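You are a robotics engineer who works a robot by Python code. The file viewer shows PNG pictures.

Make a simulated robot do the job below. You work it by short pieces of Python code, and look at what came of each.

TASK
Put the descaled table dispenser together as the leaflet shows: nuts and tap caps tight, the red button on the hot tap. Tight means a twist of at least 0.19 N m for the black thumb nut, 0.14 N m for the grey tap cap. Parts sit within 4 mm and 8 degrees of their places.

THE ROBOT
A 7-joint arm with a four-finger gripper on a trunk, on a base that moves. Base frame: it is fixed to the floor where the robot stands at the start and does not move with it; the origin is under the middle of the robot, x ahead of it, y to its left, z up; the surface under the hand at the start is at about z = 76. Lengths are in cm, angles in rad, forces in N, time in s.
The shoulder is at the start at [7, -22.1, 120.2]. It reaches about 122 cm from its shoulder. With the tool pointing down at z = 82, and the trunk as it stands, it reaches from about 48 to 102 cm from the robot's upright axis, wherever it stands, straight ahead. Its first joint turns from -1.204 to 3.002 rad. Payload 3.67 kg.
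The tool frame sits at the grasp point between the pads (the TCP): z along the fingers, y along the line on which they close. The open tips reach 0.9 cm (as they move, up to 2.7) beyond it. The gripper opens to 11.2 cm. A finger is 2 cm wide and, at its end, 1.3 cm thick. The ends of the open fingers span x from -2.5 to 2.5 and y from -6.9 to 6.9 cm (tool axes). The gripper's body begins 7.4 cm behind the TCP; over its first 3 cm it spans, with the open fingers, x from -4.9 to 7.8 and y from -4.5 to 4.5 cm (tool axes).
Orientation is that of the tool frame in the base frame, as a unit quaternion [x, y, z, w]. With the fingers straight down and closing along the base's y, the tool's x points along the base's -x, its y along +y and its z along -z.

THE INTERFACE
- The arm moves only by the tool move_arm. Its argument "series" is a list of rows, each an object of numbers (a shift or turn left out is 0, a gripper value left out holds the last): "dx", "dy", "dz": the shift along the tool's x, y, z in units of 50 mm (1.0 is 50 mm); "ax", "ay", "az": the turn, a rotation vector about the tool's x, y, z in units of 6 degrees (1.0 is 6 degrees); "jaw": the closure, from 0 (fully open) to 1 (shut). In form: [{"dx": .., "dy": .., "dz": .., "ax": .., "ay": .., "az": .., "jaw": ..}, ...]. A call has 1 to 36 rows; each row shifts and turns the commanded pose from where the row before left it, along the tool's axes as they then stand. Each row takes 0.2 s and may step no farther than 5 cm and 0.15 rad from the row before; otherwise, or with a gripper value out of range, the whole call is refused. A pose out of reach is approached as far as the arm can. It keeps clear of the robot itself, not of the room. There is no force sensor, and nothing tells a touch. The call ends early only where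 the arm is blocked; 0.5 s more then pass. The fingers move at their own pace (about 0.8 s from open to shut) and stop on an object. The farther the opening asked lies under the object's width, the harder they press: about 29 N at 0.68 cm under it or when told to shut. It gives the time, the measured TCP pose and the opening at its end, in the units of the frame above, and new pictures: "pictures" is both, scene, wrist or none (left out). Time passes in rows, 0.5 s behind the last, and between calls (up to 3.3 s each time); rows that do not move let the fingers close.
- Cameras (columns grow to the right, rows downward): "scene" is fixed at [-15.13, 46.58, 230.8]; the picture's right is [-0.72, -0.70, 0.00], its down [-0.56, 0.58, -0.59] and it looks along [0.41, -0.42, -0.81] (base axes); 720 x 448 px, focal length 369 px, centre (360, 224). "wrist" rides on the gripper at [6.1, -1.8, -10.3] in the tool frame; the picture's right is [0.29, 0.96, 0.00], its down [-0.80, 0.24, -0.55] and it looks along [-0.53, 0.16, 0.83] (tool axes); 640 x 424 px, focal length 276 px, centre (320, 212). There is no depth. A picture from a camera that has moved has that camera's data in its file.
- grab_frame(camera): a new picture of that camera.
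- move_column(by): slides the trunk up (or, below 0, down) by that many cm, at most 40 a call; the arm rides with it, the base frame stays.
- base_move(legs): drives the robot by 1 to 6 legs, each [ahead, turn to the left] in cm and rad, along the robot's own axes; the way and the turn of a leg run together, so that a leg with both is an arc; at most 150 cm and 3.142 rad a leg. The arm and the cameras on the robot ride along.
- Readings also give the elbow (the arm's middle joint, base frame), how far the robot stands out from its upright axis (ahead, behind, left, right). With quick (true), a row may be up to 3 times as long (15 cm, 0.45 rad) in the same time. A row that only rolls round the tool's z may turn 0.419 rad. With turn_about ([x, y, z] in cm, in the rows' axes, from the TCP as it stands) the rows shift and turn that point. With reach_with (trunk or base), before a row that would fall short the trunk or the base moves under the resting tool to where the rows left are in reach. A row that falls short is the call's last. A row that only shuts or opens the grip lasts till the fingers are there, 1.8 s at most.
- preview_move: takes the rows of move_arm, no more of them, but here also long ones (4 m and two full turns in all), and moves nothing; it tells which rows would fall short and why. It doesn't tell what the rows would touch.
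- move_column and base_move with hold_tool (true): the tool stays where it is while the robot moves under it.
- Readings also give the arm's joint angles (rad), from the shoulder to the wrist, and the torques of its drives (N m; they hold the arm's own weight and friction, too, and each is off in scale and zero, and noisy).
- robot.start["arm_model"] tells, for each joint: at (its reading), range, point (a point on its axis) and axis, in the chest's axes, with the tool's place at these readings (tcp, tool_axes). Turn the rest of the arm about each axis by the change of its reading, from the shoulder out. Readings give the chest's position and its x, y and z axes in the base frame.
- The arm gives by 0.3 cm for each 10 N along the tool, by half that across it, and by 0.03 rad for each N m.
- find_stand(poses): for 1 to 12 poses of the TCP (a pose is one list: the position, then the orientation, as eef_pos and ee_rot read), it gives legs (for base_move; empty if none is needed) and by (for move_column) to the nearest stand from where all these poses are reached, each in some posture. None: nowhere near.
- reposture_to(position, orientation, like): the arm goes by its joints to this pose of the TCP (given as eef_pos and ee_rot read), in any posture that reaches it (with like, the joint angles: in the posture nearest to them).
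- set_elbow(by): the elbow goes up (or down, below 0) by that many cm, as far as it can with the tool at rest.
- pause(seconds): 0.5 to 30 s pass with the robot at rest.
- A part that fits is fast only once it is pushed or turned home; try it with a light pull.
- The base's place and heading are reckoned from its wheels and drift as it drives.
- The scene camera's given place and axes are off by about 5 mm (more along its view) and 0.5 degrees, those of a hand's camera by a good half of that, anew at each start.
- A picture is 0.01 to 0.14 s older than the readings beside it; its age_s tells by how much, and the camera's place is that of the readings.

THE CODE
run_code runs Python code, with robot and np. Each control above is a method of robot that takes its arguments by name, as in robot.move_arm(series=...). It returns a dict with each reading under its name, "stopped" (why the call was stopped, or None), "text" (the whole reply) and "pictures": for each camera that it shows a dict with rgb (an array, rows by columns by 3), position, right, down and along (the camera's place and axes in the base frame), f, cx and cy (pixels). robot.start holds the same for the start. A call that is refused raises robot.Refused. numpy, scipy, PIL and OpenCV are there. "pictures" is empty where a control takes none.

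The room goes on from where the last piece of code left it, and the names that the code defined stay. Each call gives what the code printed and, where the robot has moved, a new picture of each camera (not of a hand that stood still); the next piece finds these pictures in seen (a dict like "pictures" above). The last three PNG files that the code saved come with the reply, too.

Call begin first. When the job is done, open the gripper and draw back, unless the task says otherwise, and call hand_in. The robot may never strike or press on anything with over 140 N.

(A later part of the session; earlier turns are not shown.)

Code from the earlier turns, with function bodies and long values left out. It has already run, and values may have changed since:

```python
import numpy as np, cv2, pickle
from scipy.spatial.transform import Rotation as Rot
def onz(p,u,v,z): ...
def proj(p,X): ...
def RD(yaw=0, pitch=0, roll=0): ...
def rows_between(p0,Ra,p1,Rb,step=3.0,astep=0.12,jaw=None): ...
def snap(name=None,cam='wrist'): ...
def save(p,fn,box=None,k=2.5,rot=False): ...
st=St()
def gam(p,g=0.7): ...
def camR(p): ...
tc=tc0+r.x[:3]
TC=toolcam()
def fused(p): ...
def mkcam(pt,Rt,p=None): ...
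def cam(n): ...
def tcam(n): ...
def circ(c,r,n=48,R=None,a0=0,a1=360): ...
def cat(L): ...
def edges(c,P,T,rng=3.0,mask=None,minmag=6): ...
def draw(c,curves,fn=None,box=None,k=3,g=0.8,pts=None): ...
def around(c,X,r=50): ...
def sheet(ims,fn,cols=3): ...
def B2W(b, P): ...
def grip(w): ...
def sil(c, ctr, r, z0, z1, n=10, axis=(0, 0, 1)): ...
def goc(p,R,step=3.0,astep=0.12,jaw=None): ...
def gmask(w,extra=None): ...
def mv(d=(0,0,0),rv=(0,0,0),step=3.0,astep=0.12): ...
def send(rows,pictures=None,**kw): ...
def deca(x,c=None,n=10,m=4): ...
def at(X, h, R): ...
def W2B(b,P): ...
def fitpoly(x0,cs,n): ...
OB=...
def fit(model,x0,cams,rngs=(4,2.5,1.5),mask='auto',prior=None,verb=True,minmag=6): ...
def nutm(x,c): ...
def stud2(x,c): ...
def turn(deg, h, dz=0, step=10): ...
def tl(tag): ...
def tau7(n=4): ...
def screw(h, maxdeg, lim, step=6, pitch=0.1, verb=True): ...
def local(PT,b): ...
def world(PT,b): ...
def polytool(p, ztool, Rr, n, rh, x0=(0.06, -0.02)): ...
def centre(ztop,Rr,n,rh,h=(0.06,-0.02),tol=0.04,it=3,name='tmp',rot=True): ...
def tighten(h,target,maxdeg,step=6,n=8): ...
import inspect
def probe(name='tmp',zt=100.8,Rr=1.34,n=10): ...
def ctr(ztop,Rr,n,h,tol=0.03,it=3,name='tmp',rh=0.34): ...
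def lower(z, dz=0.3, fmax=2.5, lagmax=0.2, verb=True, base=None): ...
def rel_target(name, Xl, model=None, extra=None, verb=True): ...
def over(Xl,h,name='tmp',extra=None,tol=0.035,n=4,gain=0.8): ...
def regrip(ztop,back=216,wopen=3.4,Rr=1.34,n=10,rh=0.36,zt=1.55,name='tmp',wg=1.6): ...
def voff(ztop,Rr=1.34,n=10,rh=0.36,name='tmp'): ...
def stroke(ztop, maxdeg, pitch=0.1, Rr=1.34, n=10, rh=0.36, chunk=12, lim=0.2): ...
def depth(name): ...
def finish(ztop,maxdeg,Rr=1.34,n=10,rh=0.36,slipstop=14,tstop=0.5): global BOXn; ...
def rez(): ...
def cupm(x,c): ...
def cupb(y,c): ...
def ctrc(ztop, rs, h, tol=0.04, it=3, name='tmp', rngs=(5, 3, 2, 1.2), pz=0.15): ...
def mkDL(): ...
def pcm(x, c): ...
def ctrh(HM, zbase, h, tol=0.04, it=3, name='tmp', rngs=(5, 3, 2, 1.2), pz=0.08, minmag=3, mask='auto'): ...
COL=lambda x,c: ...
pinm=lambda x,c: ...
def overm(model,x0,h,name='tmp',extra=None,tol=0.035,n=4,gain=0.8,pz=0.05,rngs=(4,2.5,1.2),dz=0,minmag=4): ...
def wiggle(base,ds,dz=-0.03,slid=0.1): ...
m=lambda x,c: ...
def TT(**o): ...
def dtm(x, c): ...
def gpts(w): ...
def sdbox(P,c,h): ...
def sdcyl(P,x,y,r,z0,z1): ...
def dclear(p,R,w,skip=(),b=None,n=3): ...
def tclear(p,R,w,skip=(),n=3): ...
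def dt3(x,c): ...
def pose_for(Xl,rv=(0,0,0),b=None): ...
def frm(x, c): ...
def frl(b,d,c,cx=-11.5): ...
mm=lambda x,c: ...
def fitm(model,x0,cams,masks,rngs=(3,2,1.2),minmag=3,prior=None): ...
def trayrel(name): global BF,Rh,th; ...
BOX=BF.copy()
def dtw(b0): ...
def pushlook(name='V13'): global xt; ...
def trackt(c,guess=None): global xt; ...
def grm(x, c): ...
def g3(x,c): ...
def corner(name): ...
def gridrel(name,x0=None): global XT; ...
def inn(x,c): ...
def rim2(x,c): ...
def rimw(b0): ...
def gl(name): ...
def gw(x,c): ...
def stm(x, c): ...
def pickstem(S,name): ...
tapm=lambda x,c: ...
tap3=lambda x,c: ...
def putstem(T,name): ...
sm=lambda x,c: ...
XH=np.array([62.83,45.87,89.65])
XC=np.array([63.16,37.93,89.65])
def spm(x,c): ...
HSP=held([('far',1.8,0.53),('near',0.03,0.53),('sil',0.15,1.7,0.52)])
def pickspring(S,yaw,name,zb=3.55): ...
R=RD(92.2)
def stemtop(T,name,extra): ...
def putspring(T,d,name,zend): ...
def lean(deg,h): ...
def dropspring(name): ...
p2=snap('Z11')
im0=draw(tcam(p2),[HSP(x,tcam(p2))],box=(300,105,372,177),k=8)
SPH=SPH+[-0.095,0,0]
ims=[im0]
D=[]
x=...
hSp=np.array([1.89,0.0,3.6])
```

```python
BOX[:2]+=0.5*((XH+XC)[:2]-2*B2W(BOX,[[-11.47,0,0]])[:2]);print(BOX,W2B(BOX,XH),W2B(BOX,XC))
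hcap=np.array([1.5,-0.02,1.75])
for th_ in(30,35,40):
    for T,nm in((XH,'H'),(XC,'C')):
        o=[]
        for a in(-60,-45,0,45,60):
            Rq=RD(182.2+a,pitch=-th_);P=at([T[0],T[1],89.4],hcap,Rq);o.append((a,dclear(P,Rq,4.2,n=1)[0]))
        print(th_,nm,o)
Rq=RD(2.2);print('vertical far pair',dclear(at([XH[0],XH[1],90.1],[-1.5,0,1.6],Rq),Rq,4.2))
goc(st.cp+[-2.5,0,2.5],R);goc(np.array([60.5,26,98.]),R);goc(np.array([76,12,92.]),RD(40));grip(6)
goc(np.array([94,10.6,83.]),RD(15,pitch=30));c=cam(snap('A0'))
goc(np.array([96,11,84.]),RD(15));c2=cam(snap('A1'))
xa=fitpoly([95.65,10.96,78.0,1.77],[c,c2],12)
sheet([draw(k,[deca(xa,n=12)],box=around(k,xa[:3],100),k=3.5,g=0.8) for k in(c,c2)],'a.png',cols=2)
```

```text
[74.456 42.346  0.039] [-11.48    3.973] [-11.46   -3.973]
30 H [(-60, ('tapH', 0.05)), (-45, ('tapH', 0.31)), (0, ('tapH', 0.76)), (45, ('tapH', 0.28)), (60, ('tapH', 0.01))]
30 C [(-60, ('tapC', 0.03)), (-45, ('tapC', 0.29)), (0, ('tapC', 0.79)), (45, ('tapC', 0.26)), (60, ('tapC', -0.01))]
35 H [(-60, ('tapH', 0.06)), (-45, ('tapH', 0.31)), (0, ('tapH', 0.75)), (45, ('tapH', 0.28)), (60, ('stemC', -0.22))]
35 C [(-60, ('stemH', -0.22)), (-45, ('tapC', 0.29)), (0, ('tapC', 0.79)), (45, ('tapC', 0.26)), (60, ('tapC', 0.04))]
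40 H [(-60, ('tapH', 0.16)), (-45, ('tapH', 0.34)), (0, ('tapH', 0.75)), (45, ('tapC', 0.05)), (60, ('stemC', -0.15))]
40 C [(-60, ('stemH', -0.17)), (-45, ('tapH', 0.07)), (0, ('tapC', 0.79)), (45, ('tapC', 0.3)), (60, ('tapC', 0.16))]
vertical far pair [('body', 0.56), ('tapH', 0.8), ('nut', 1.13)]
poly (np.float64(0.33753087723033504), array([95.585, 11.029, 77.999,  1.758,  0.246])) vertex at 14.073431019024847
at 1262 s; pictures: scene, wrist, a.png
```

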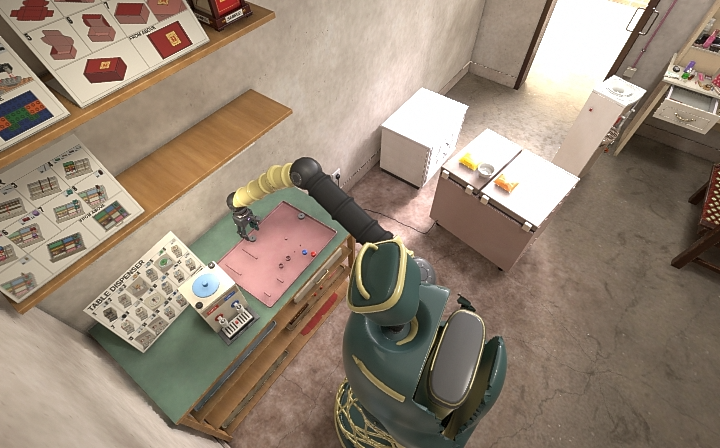

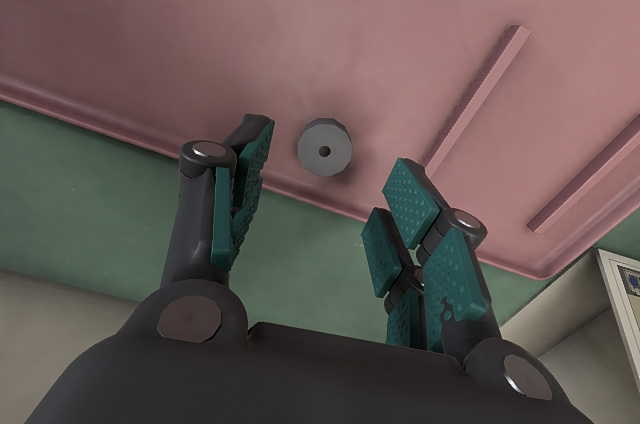

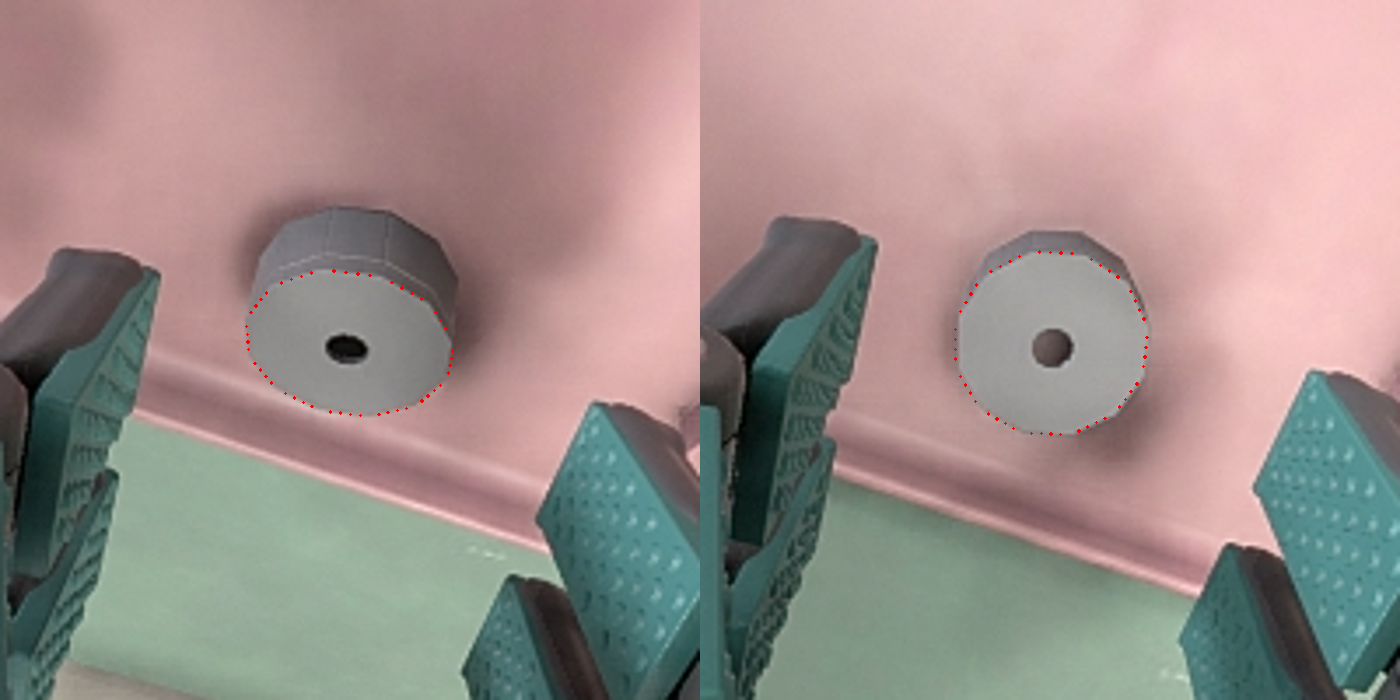

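```python
print('rail end',onz(c2,432,178,77.5),onz(c2,522,30,77.5))
hK=np.array([-1.5,-0.02,0])
def pickcap(X,yaw,name,W=4.1,zt=1.75):
    R=RD(yaw);P=at([X[0],X[1],0],hK,R);P[2]=81.4
    print(tclear(P*[1,1,0]+[0,0,78+zt],R,W,skip=('capA','capB'),n=3))
    grip(W);goc(P+[0,0,1.5],R);goc(P,R)
    p,x,m=ctr(78.0,1.76,12,hK,tol=0.06,it=2)
    da=(np.degrees(x[3])-90+15)%30-15;d=da-15 if da>0 else da+15
    if abs(d)>1.5: turn(d,hK,step=6)
    r=lower(st.cp[2]-(fused(p)[0][2]-78-zt),dz=0.3,lagmax=0.35,fmax=1.8)
    p,x,m=ctr(78.0,1.76,12,hK,tol=0.05,it=2);z0=fused(p)[0][2]-78.0
    if r: return None
    grip(3.6);print(st.w);grip(2.75);tl('g');mv([0,0,0.6]);mv([0,0,2.5]);tl('up')
    p=snap(name);x,da,sc_,m=polytool(p,z0,1.76,12,0.35,x0=x[:2]);print(x,da,sc_,z0)
    draw(tcam(p),[m(x)],'a.png',box=(250,140,390,280),k=6);return np.array([x[0],x[1],z0]),x
hA,x=pickcap(xa,29,'A2')
```

```text
rail end [93.511 18.412 77.5  ] [84.915 16.298 77.5  ]
[('floor', 0.63), ('rim', 1.0), ('peg', 11.42)]
  in tool [-1.52  -0.051  1.767] zt 3.54 vertex off -14.9 score 0.23 tilt [0.008 0.   ]
free 81.15/0.05/0.0 81.05/0.25/0.9 80.52/0.02/-0.6 80.34/0.14/-0.0 80.04/0.14/-0.2 79.79/0.18/0.4 lag [-0.033  0.121  0.176]
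  in tool [-1.512 -0.152  1.754] zt 1.80 vertex off 14.3 score 0.32 tilt [0.008 0.002]
  in tool [-1.414 -0.06   1.74 ] zt 1.65 vertex off 13.9 score 0.30 tilt [ 0.008 -0.001]
  in tool [-1.541 -0.085  1.751] zt 1.74 vertex off 12.6 score 0.26 tilt [ 0.009 -0.001]
3.59
g q7 0.03 z 79.65 lag [-0.01  0.02  0.04] rot [ 1. -4. -3.] tau1 51.8 tau567 [0.12 0.05 0.05] w 3.36
up q7 0.04 z 82.84 lag [-0.06  0.04  0.13] rot [-0. -6. -5.] tau1 50.5 tau567 [ 0.04 -0.19 -0.06] w 3.36
[-1.515 -0.026  1.807  0.274] -14.28309460701169 0.22691404303986307 1.736777796428541
at 1272 s; pictures: scene, wrist, a.png
```

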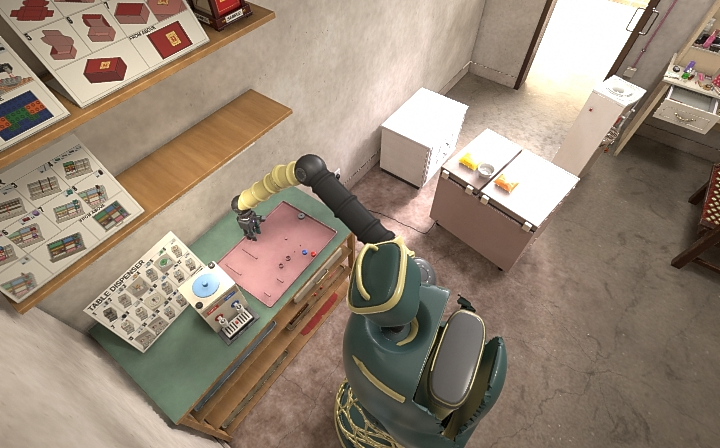

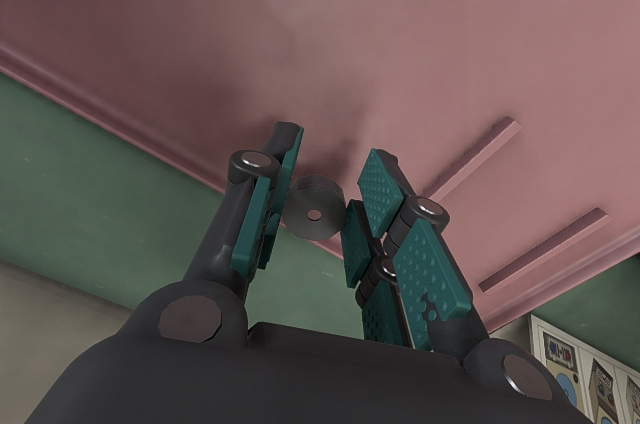

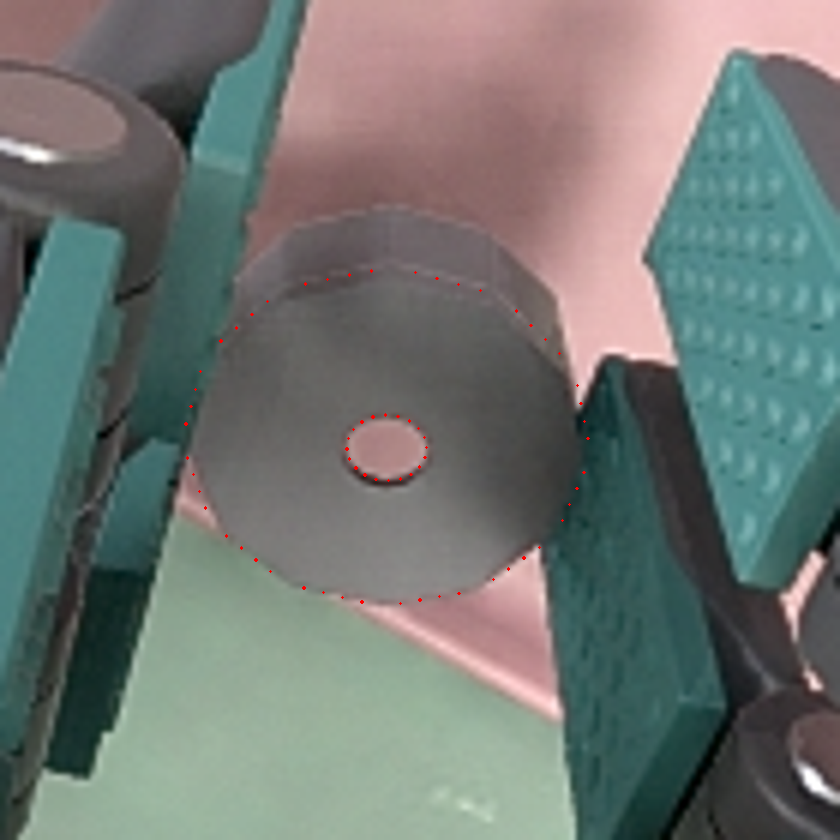

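```python
OB.pop('capA',None)
hA=np.array([-1.55,-0.026,1.72]);R=RD(2.2)
CPH=lambda h: np.array([[h[0]+1.85*np.cos(a),h[1]+1.85*np.sin(a),h[2]+z] for a in np.linspace(0,6.28,16) for z in(0,1.5)])
goc(np.array([84,10,92.]),RD(15));goc(np.array([62,18,98.]),R);goc(np.array([58,32,98.]),R);goc(np.array([58,XH[1],98.]),R)
P=at(XH+[0,0,5.6],hA,R);print(P,dclear(P,R,3.4));goc(P,R);tl('x')
p=snap('A3');c=cam(p);mk=gmask(c['w'],CPH(hA))
def taps2(x,c):
    L=[]
    for s_ in(1,-1):
        q=B2W([x[0],x[1],x[2]],[[0,3.985*s_,x[3]]]);L+=[circ(q,1.295,30),circ(q-[0,0,0.1],0.88,20),sil(c,q,1.295,q[2]-3.6,q[2]-0.3,12)]
    return cat(L)
TM=fit(taps2,[*(XH+XC)[:2]/2,BOX[2],89.65],[c],rngs=(4,2.5,1.2),mask=mk,minmag=4,prior=np.array([1,1,.05,.05]))
draw(c,[taps2(TM,c)],'a.png',box=(130,40,410,260),k=4,g=0.9)
```

```text
[61.28  45.836 96.97 ] [('stemH', 2.64), ('body', 2.76), ('nut', 3.32)]
x q7 0.98 z 97.11 lag [-0.15  0.21  0.14] rot [ 2. -6. -0.] tau1 39.5 tau567 [-0.03  0.02  0.07] w 3.36
fit [62.956 41.974  0.035 89.654] n 103 med 0.13 inl 0.89
at 1280 s; pictures: scene, wrist, a.png
```

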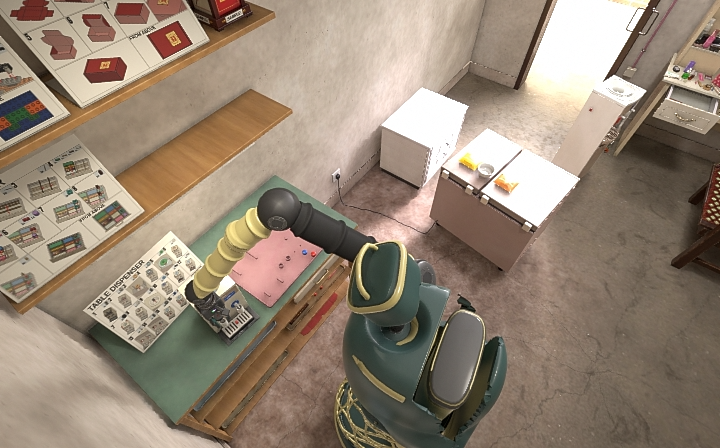

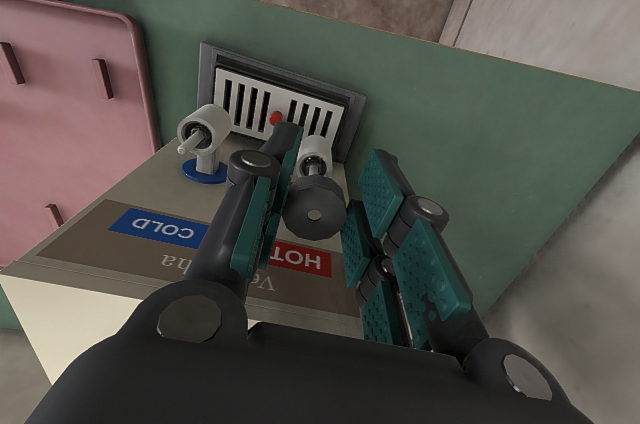

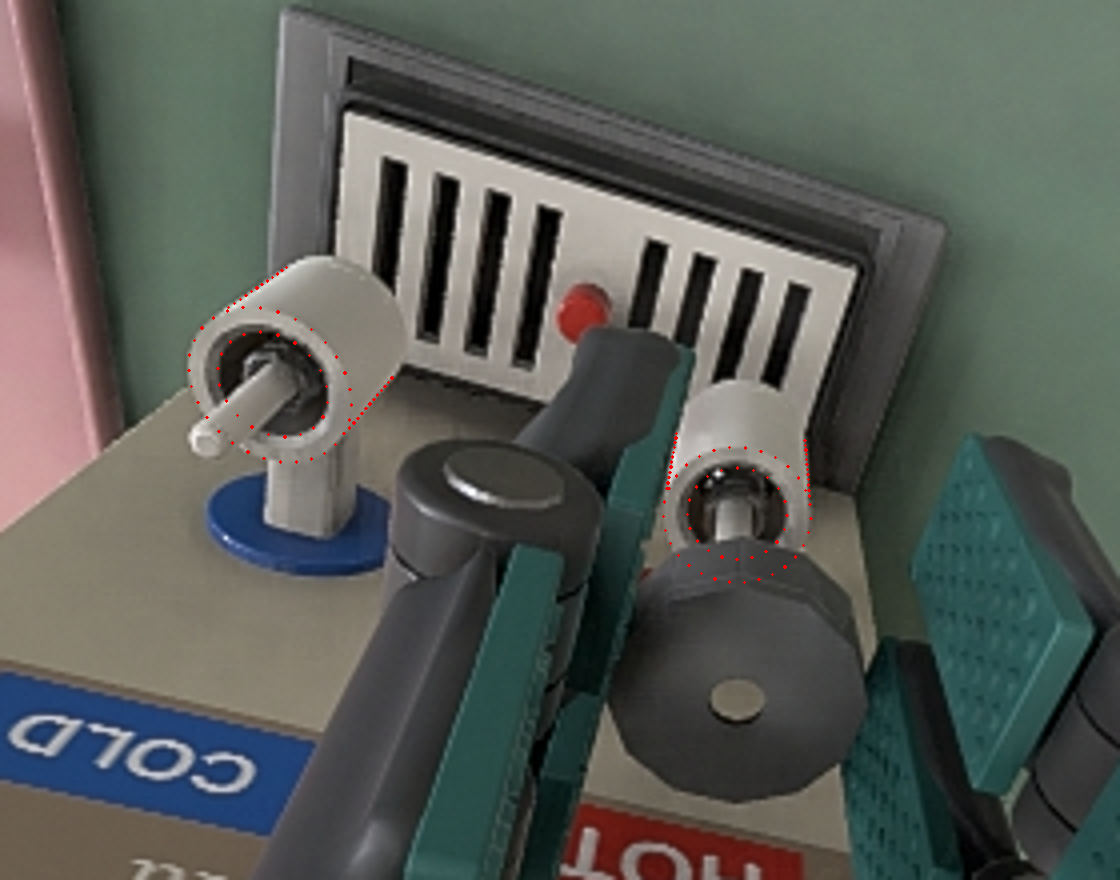

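```python
def tappos(TM,s_): return B2W(TM[:3],[[0,3.985*s_,TM[3]]])
def tapserv(s_,h,ztarget,d=(0,0),name='tmp',tol=0.035,n=4,gain=0.75,extra=None,own=True):
    global TM
    for i in range(n+1):
        c=cam(snap(name));mk=gmask(c['w'],extra)
        TM=fit(taps2,TM,[c],rngs=(2.5,1.2),mask=mk,minmag=4,prior=np.array([1,1,.004,.04]),verb=False);TM[3]=0.5*(TM[3]+89.65)
        X=tappos(TM,s_)+[d[0],d[1],0];X[2]+=ztarget
        e=X-(c['pt']+c['Rt'].apply(h));print('  taps',TM,'inl %.2f'%st.inl,'target-held',e)
        if np.abs(e[:2]).max()<tol or i==n: break
        mv([e[0]*gain,e[1]*gain,0])
    return c,e
mv([1.5,0,0]);c,x,d,im=stemtop(XH,'A4',CPH(hA));sheet([im],'b.png',cols=1)
mv([-1.5,0,0]);mv([0,0,-2.3],step=1)
c,e=tapserv(1,hA,2.45,d=d*0.7,name='A5',extra=CPH(hA));tl('x')
draw(c,[taps2(TM,c)],'a.png',box=(130,60,410,280),k=4,g=0.9)
```

```text
fit [62.83  45.878 89.654] n 51 med 0.15 inl 0.84
fit [62.973 45.853] n 44 med 0.19 inl 0.95
stem tip - tap [ 0.143 -0.025]
  taps [62.9   41.937  0.035 89.658] inl 0.95 target-held [ 0.232 -0.108 -0.978]
  taps [62.976 41.905  0.035 89.653] inl 0.95 target-held [ 0.001  0.005 -0.948]
x q7 0.99 z 94.76 lag [-0.14  0.07  0.09] rot [ 2. -6. -0.] tau1 39.3 tau567 [ 0.06 -0.11  0.08] w 3.36
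at 1283 s; pictures: scene, wrist, b.png, a.png
```

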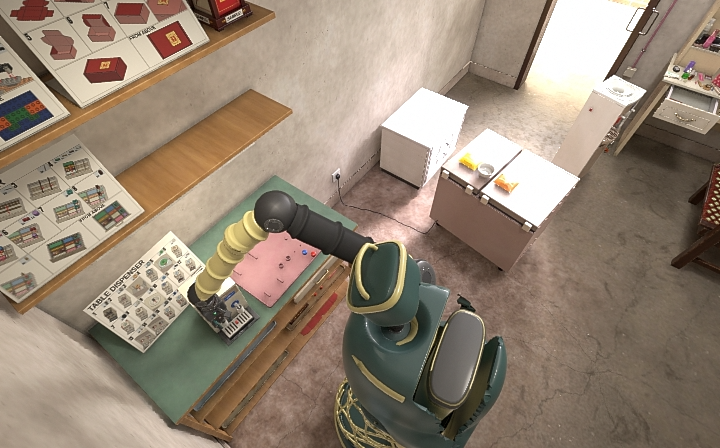

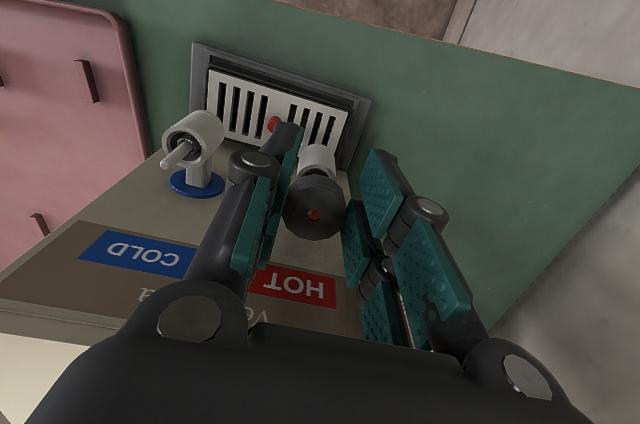

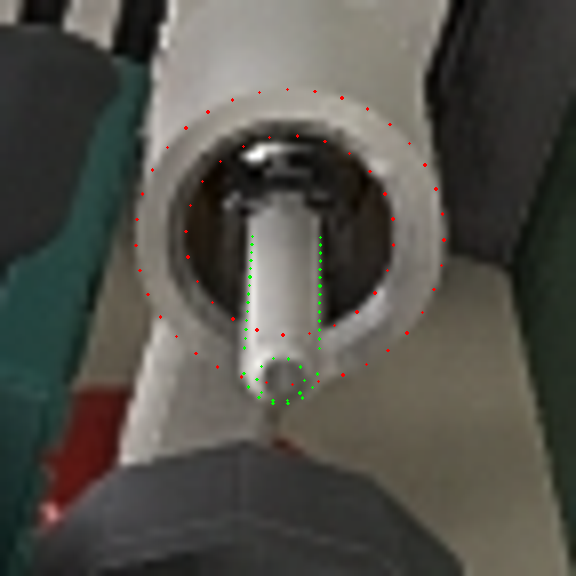

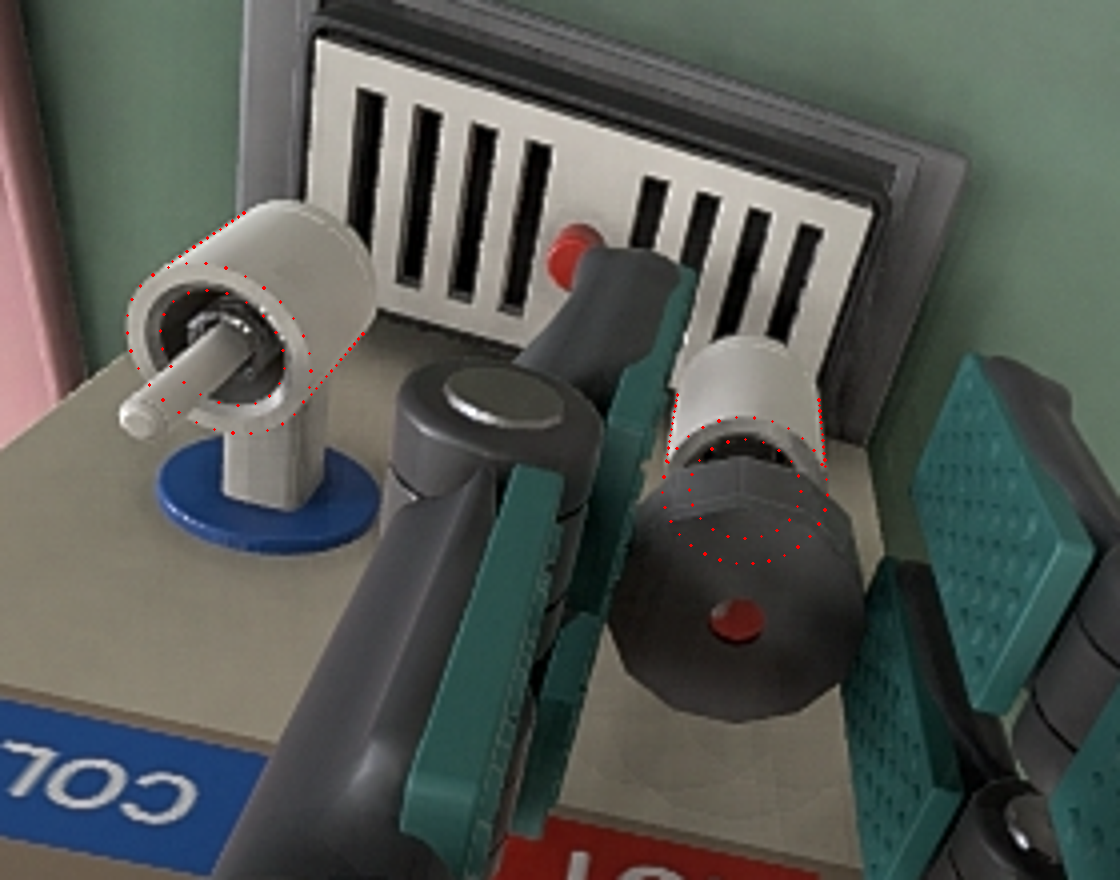

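```python
ims=[]
for dz in(0.6,0.3,0.45):
    r=lower(st.cp[2]-dz,dz=0.15,lagmax=0.35,fmax=1.6,base=39.5)
    c,e=tapserv(1,hA,2.45,d=d*0.7,name='A6',extra=CPH(hA),n=0);ims.append(draw(c,[],box=(275,165,355,245),k=5,g=0.6))
    if r: break
sheet(ims,'a.png')
```

```text
free 94.62/0.10/-0.9 94.60/0.23/0.4 94.26/0.04/-0.9 94.21/0.14/-0.0 lag [0.046 0.204 0.14 ]
  taps [63.078 41.893  0.035 89.666] inl 0.96 target-held [-0.019 -0.057 -0.422]
free 94.03/0.11/-0.5 93.97/0.20/0.4 lag [0.036 0.154 0.2  ]
  taps [62.975 41.954  0.036 89.674] inl 0.95 target-held [-0.067 -0.055 -0.172]
free 93.60/-0.02/-1.1 93.59/0.12/0.6 93.40/0.08/-1.0 lag [-0.094  0.114  0.08 ]
  taps [62.914 41.95   0.035 89.655] inl 0.99 target-held [-0.053 -0.064  0.381]
at 1287 s; pictures: scene, wrist, a.png
```

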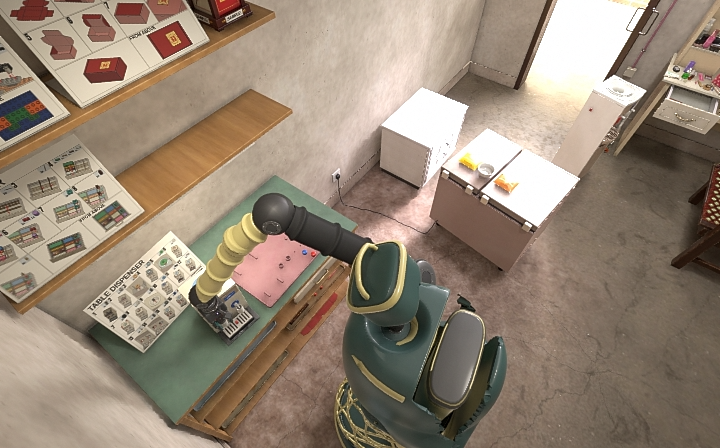

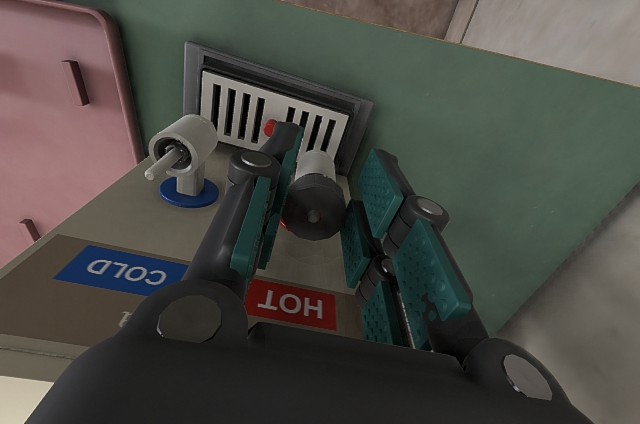

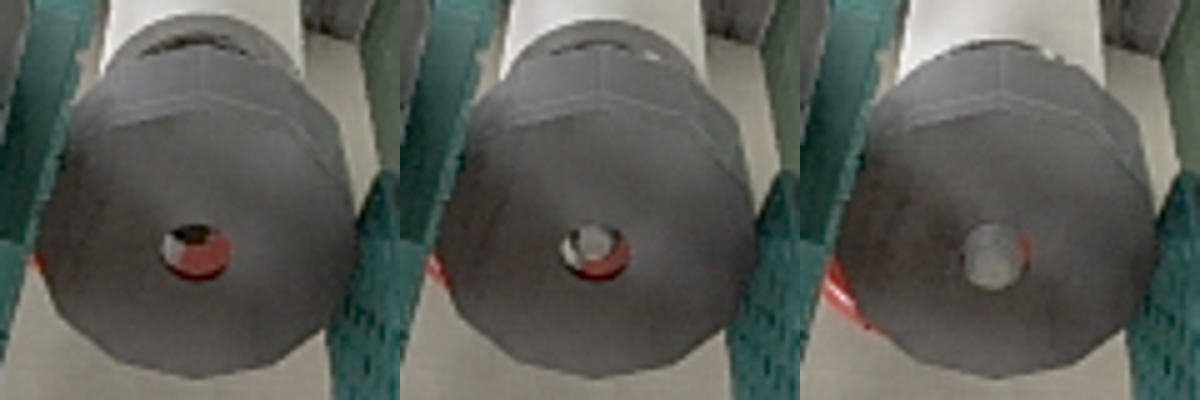

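```python
mv([-0.1,-0.03,-0.35]);c,e=tapserv(1,hA,1.44,name='A7',extra=CPH(hA),tol=0.035)
print(dclear(st.p+[0,0,-1.6],st.R,3.4,skip=('stemH',)))
r=lower(st.cp[2]+e[2]-1.35,dz=0.12,lagmax=0.35,fmax=2.0);base=st.base
c,e=tapserv(1,hA,0,name='A8',extra=CPH(hA),n=0);tl('x')
draw(c,[taps2(TM,c)],'a.png',box=(250,130,390,270),k=6,g=0.6)
```

```text
taps [62.972 41.867  0.035 89.646] inl 0.94 target-held [-0.041 -0.061 -0.283]
  taps [62.974 41.98   0.034 89.644] inl 0.97 target-held [-0.049  0.068 -0.277]
  taps [62.913 41.912  0.034 89.636] inl 0.94 target-held [-0.049  0.037 -0.172]
  taps [63.037 41.923  0.034 89.646] inl 0.96 target-held [ 0.121 -0.021 -0.333]
  taps [63.04  41.925  0.034 89.651] inl 0.96 target-held [ 0.107 -0.015 -0.324]
[('tapH', 0.37), ('body', 0.69), ('nut', 1.27)]
CONTACT 93.00/0.15/0.0 92.85/0.12/-0.3 92.85/0.24/1.2 92.70/0.21/-0.2 92.56/0.19/-1.0 92.39/0.14/0.0 92.09/-0.04/-2.3 92.09/0.08/-0.0 92.09/0.20/2.3 lag [-0.201  0.037  0.2  ]
  taps [62.867 41.859  0.034 89.648] inl 0.70 target-held [ 0.034  0.019 -0.769]
x q7 0.99 z 92.09 lag [-0.2   0.04  0.2 ] rot [ 0. -4. -0.] tau1 38.2 tau567 [-0.06  0.15  0.  ] w 3.36
at 1294 s; pictures: scene, wrist, a.png
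```

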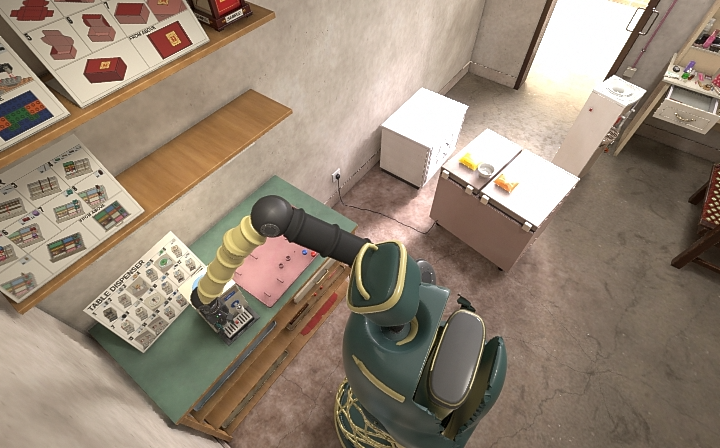

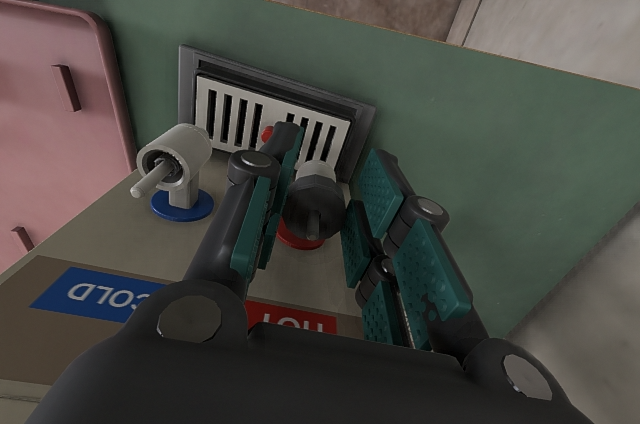

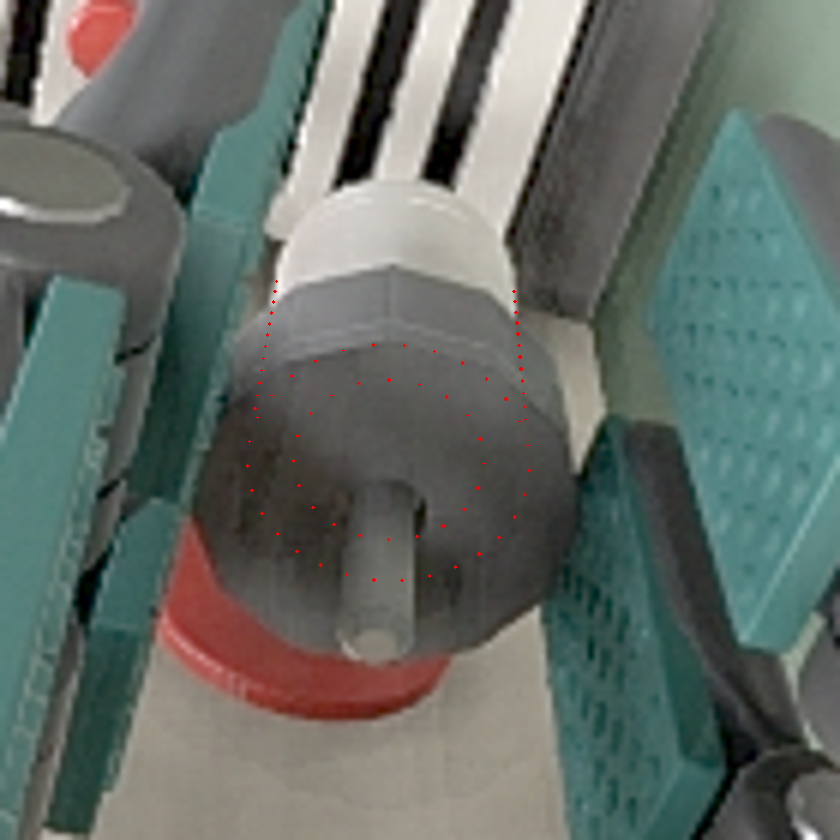

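```python
mv([0,0,-0.1]);print('z',st.p[2],'f',base-st.tau[0]);mv([0,0,0.28]);grip(4.2);
c,e=tapserv(1,hA,0,name='A9',extra=CPH(hA),n=0)
mv([0,0,3.6],step=1.2);mv([-4,0,1.5]);tl('x')
goc(np.array([55,42,99.]),RD(92));goc(np.array([55,44,99.]),RD(182.2));tl('flip')
TH_=32;Rc=lambda a: RD(182.2+a,pitch=-TH_)
XH=tappos(TM,1);XH[2]=89.65;print(XH)
Pc=at([XH[0],XH[1],89.7],hcap,Rc(0));goc(Pc+[-3,0,5],Rc(0));goc(Pc+[-1,0,3.4],Rc(0));tl('x')
p=snap('A10');c=cam(p)
save(gam(p,0.6),'a.png',box=(240,40,420,220),k=5)
```

```text
z 92.08 f 4.109999999999999
  taps [62.868 41.859  0.034 89.649] inl 0.94 target-held [-0.047  0.007 -0.779]
x q7 1.03 z 97.16 lag [ 0.01  0.05 -0.01] rot [-4. -6. -0.] tau1 37.7 tau567 [ 0.15 -0.1  -0.05] w 4.23
flip q7 -1.47 z 99.10 lag [-0.16  0.24  0.1 ] rot [ 0. -0. -2.] tau1 41.1 tau567 [-0.01 -0.05  0.04] w 4.23
[62.733 45.841 89.65 ]
x q7 -0.88 z 93.82 lag [-0.1   0.09  0.03] rot [ 4.  1. -2.] tau1 38.2 tau567 [-0.54 -0.65  0.  ] w 4.23
Traceback (most recent call last):
  File "code184", line 8, in <module>
    p=snap('A10');c=cam(p)
                    ~~~^^^
TypeError: Argument 'other' has incorrect type (expected scipy.spatial.transform._rotation.Rotation, got function)
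at 1306 s; pictures: scene, wrist
```

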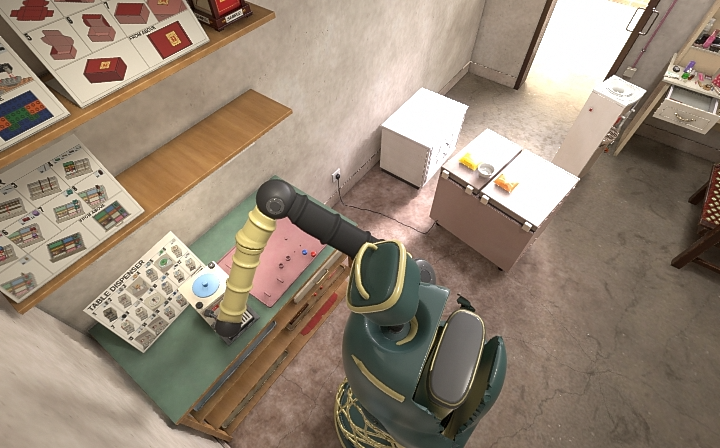

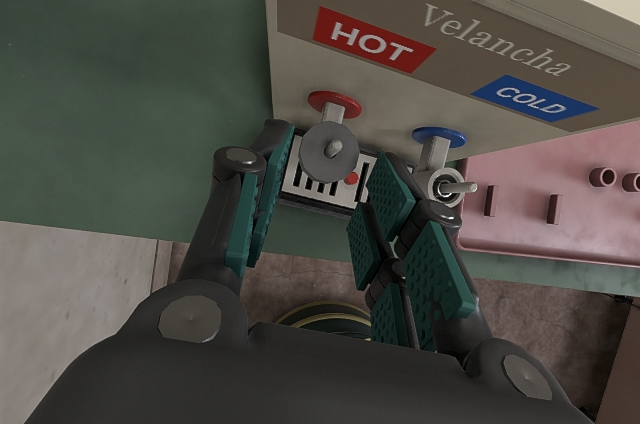

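```python
Rtilt=Rc
import dis
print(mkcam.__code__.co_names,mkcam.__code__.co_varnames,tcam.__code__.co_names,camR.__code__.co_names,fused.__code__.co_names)
print([i.argrepr or i.opname for i in dis.get_instructions(mkcam)])
print({k:v for k,v in TC.items() if k!='rgb' and np.size(v)<10})
```

```text
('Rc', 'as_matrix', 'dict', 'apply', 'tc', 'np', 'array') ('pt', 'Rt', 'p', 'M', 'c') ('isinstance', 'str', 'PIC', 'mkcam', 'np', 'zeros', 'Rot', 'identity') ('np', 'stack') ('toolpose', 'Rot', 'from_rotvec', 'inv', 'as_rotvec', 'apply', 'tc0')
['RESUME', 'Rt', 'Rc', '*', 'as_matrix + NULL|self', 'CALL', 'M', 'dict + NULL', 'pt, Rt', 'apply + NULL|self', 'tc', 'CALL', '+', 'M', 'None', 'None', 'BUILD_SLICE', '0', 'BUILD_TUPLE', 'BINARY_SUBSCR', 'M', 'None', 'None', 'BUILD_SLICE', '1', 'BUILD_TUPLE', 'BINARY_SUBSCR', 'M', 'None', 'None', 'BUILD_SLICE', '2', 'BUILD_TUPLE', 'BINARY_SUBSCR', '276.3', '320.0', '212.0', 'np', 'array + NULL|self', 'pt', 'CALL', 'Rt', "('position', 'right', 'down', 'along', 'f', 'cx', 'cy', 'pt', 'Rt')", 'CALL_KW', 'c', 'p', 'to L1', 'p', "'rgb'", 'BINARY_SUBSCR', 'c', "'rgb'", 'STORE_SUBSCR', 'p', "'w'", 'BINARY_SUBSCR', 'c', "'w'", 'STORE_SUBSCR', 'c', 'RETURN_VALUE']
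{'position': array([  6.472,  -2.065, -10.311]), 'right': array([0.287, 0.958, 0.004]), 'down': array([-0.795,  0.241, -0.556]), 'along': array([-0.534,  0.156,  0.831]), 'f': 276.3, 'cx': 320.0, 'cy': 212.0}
at 1306 s; pictures: none, as the robot has not moved
```

```python
M=np.stack([c2['right'],c2['down'],c2['along']],1);Rc=c2['Rt'].inv()*Rot.from_matrix(M)
print(Rc.as_matrix().T,tc,np.abs(Rc.as_matrix()-np.stack([TC['right'],TC['down'],TC['along']],1)).max())
c=cam('A10')
def capm(x,c=None): return deca([x[0],x[1],x[2],1.755,x[3]],n=12,m=5)
def capfit(c,X,a0=None,pz=0.04,rngs=(4,2.5,1.2)):
    best=None
    for a in (np.radians([0,7.5,15,22.5]) if a0 is None else [a0]):
        x=fit(capm,[X[0],X[1],X[2],a],[c],rngs=rngs,minmag=3,prior=np.array([1,1,pz,1]),verb=False)
        e=edges(c,*capm(x),1.2,gmask(c['w']),3);s_=np.mean(np.minimum(np.abs(((proj(c,capm(x)[0])-e[0])*e[1]).sum(1)[e[2]]),1))
        if best is None or s_<best[0]: best=(s_,x)
    return best[1],best[0]
x,s_=capfit(c,[XH[0],XH[1],90.42]);print(x,s_,np.degrees(x[3])%30)
draw(c,[capm(x)],'a.png',box=(270,90,390,210),k=7,g=0.6)
```

```text
[[ 0.287  0.958  0.004]
 [-0.795  0.241 -0.556]
 [-0.534  0.156  0.831]] [  6.472  -2.065 -10.311] 2.220446049250313e-16
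[62.724 45.814 90.413  0.296] 0.22789843442823904 16.931950906953574
at 1306 s; pictures: a.png
```

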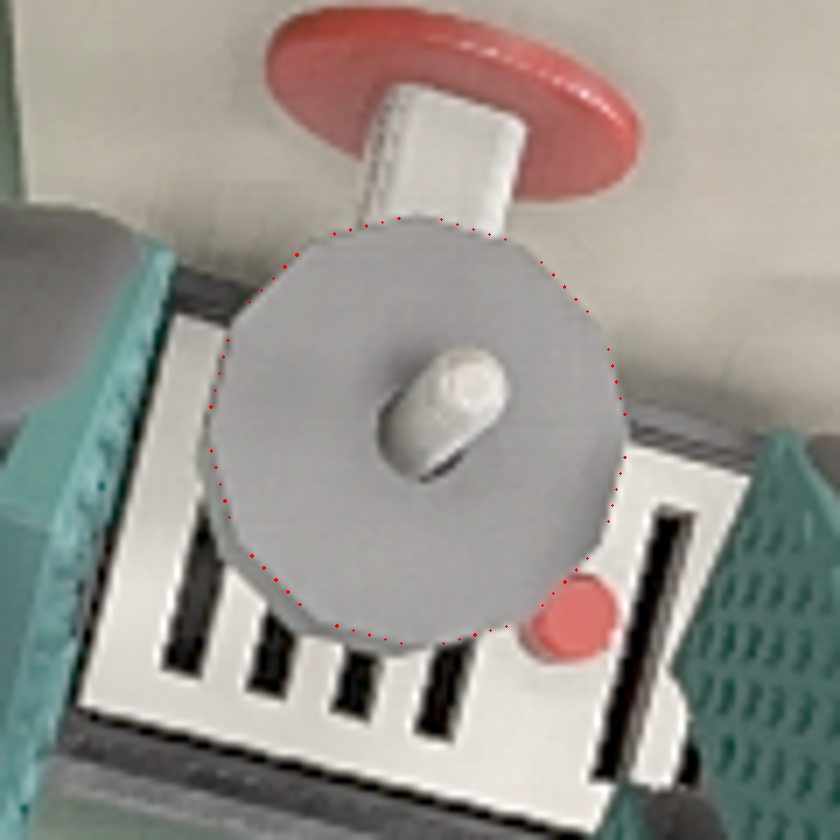

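```python
up_t=Rtilt(0).inv().apply([0,0,1]);htop=hcap+0.72*up_t;print(htop)
CAP=x.copy()
def capctr(name='tmp',tol=0.035,it=3,a0=None,verb=True,dz=True):
    global CAP
    for i in range(it+1):
        c=cam(snap(name));x,s_=capfit(c,CAP,a0=a0);e=x[:3]-(c['pt']+c['Rt'].apply(htop));CAP[:2]=x[:2];CAP[3]=x[3]
        e[2]=CAP[2]-(c['pt']+c['Rt'].apply(htop))[2]
        ya=c['Rt'].apply([0,1,0]);fl=(np.degrees(x[3])+15-np.degrees(np.arctan2(ya[1],ya[0]))+15)%30-15
        if verb: print('  cap',x[:3],'e',e,'flat off %.1f'%fl,'score %.2f'%s_)
        if (np.abs(e[:2]).max()<tol and abs(e[2])<0.12) or i==it: break
        mv([e[0]*0.75,e[1]*0.75,e[2]*0.75 if dz else 0])
    return c,e,fl
def swing(deg,dz=0,step=6,dxy=(0,0)):
    # turn clockwise (seen from above) about the upright through the cap
    n=max(1,int(np.ceil(abs(deg)/step-1e-6)));X=st.cp+st.cR.apply(htop);rows=[];p0,R0__=st.cp.copy(),st.cR
    for i in range(1,n+1):
        Rn=Rot.from_euler('z',-np.radians(deg)*i/n)*st.cR;pn=at(X+np.array([dxy[0],dxy[1],dz])*i/n,htop,Rn)
        rows+=rows_between(p0,R0__,pn,Rn,3.0,0.145);p0,R0__=pn,Rn
    send(rows);st.cp,st.cR=p0,R0__
def anow():
    ya=st.cR.apply([0,1,0]);return (np.degrees(np.arctan2(ya[1],ya[0]))-(-87.8)+180)%360-180
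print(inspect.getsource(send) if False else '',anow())
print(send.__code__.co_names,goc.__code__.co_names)
```

```text
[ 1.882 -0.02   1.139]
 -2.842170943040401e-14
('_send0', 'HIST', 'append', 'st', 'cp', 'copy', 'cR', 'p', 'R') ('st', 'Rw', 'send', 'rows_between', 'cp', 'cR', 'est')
at 1306 s; pictures: none, as the robot has not moved
```

```python
c=cam('A10');e=CAP[:3]-(c['pt']+c['Rt'].apply(htop));print(e)
mv([e[0]-0.4,e[1],e[2]+1.2],step=1);mv([0.4,0,-1.2],step=0.5);tl('x')
c,e,fl=capctr('A11')
ims=[draw(c,[capm(CAP)],box=(250,90,420,260),k=3,g=0.6)]
for d in(-22,-23,45,45,-45,-30):
    swing(d);print('a %.0f'%anow(),'q7 %.2f'%st.q[6],'tau7',st.tau[6],end='');c,e,fl=capctr(it=0)
    if abs(anow())>40: ims.append(draw(c,[capm(CAP)],box=(250,90,420,260),k=3,g=0.6))
sheet(ims,'a.png')
```

```text
[ 1.092 -0.094 -3.47 ]
x q7 -0.84 z 90.44 lag [-0.13  0.14  0.12] rot [ 4.  1. -2.] tau1 40.8 tau567 [-0.58 -0.64  0.07] w 4.23
  cap [62.788 45.878 90.395] e [ 0.09   0.033 -0.035] flat off -0.5 score 0.34
  cap [62.781 45.866 90.394] e [ 0.066  0.02  -0.015] flat off -0.2 score 0.38
  cap [62.781 45.864 90.398] e [0.047 0.019 0.005] flat off -0.4 score 0.34
  cap [62.744 45.829 90.408] e [-0.04  -0.063 -0.024] flat off 0.1 score 0.32
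a 22 q7 -1.00 tau7 0.09  cap [62.737 45.818 90.417] e [-0.054 -0.026 -0.051] flat off 8.5 score 0.19
a 45 q7 -1.20 tau7 0.14  cap [62.785 45.88  90.421] e [-0.058 -0.004  0.016] flat off -14.9 score 0.27
a -0 q7 -0.85 tau7 0.04  cap [62.821 45.855 90.393] e [-0.048  0.005  0.038] flat off -0.1 score 0.34
a -45 q7 -0.56 tau7 -0.04  cap [62.914 45.91  90.389] e [-0.079 -0.073  0.045] flat off -14.1 score 0.34
a -0 q7 -0.85 tau7 0.05  cap [62.819 45.908 90.396] e [-0.079 -0.025  0.019] flat off -1.2 score 0.42
a 30 q7 -1.06 tau7 0.08  cap [62.776 45.847 90.404] e [-0.089 -0.019  0.043] flat off -0.3 score 0.35
at 1320 s; pictures: scene, wrist, a.png
```

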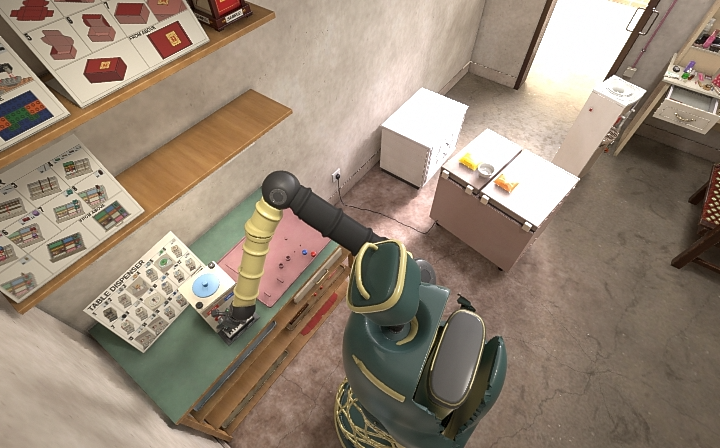

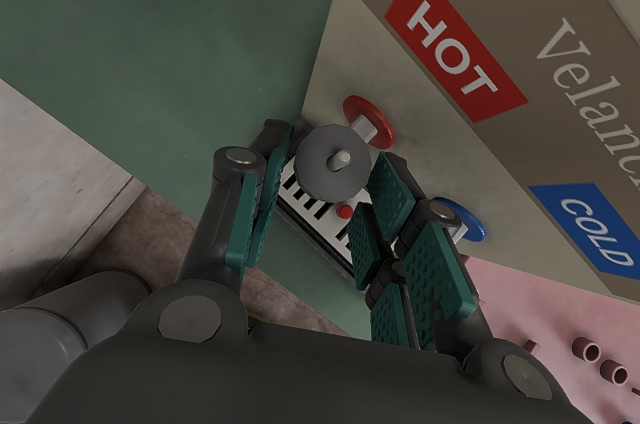

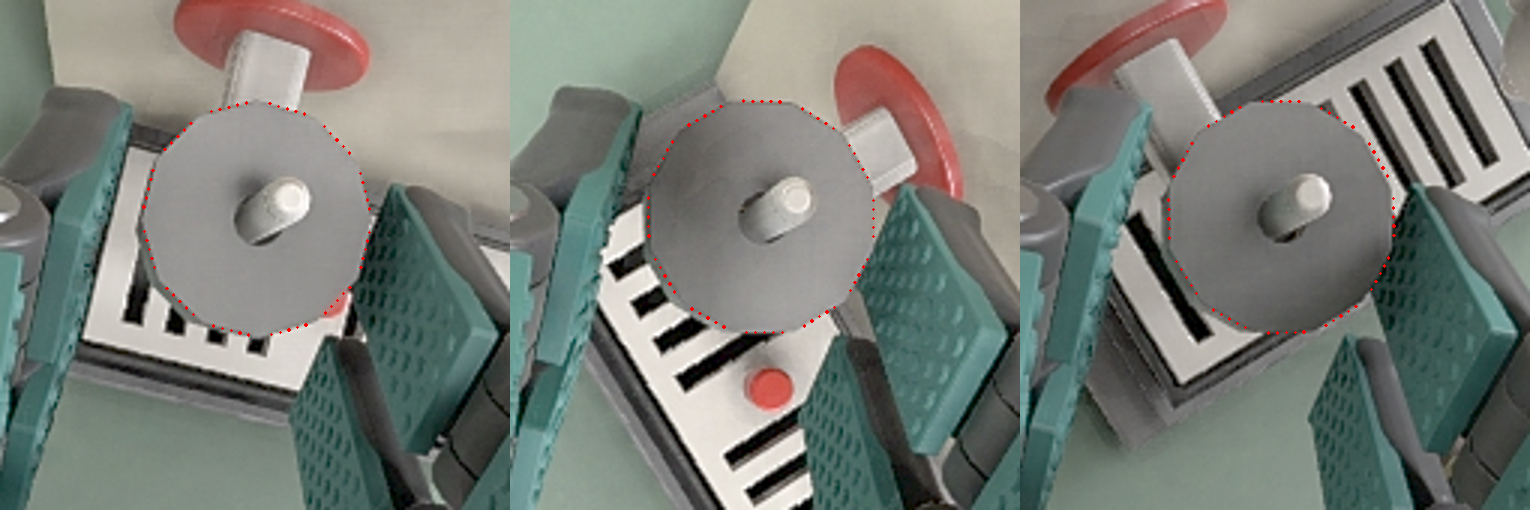

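```python
def capstroke(press=0.08,chunk=15,aend=-45,pitch=0.12,wg=2.75,tstop=0.3):
    # returns degrees turned, and why it stopped
    grip(3.6);grip(wg);w0=st.w;mv([0,0,-press]) if press else None
    c,e,f0=capctr(it=0,verb=False);t=0;log=[];why=None;sl=0
    while anow()>aend+0.5:
        d=min(chunk,anow()-aend);a_prev=CAP[3];swing(d,dz=-pitch*d/360,step=5);t+=d;v=st.tau[6]/np.cos(np.radians(TH_))
        if v>0.16: v=(v+tau7(3)*2/np.cos(np.radians(TH_)))/3
        c,e,f=capctr(it=0,verb=False);sl+=(f-f0+15)%30-15;f0=f
        log.append('%d:%.2f/%.0f/%.2f'%(t,v,sl,st.w))
        if sl>5: why='slip';break
        if v>tstop: why='torque';break
    print(' '.join(log),'| z %.2f'%st.p[2],'lag',(st.p-st.cp).round(2),'tau1 %.1f'%st.tau[0]);return t,why
def capback(a=45):
    mv([0,0,0.08]);grip(4.15);swing(anow()-a,step=8)
    c,e,fl=capctr(it=2,tol=0.05,verb=False)
    if abs(fl)>2: swing(-fl);c,e,fl=capctr(it=1,tol=0.05,verb=False)
    print('  back: cap',CAP[:3],'e',e,'flat off %.1f'%fl,'a %.0f'%anow())
c,e,fl=capctr(tol=0.04);t,why=capstroke();totH=t;print(totH,why)
draw(cam('tmp'),[capm(CAP)],'a.png',box=(250,90,420,260),k=5,g=0.6)
```

```text
cap [62.778 45.847 90.401] e [-0.087 -0.019  0.043] flat off -0.5 score 0.35
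  cap [62.845 45.85  90.395] e [-0.031 -0.032 -0.009] flat off -0.6 score 0.35
15:0.12/1/3.35 30:0.05/2/3.41 45:0.06/7/3.41 | z 90.42 lag [-0.05  0.11  0.2 ] tau1 36.6
45 slip
at 1325 s; pictures: scene, wrist, a.png
```

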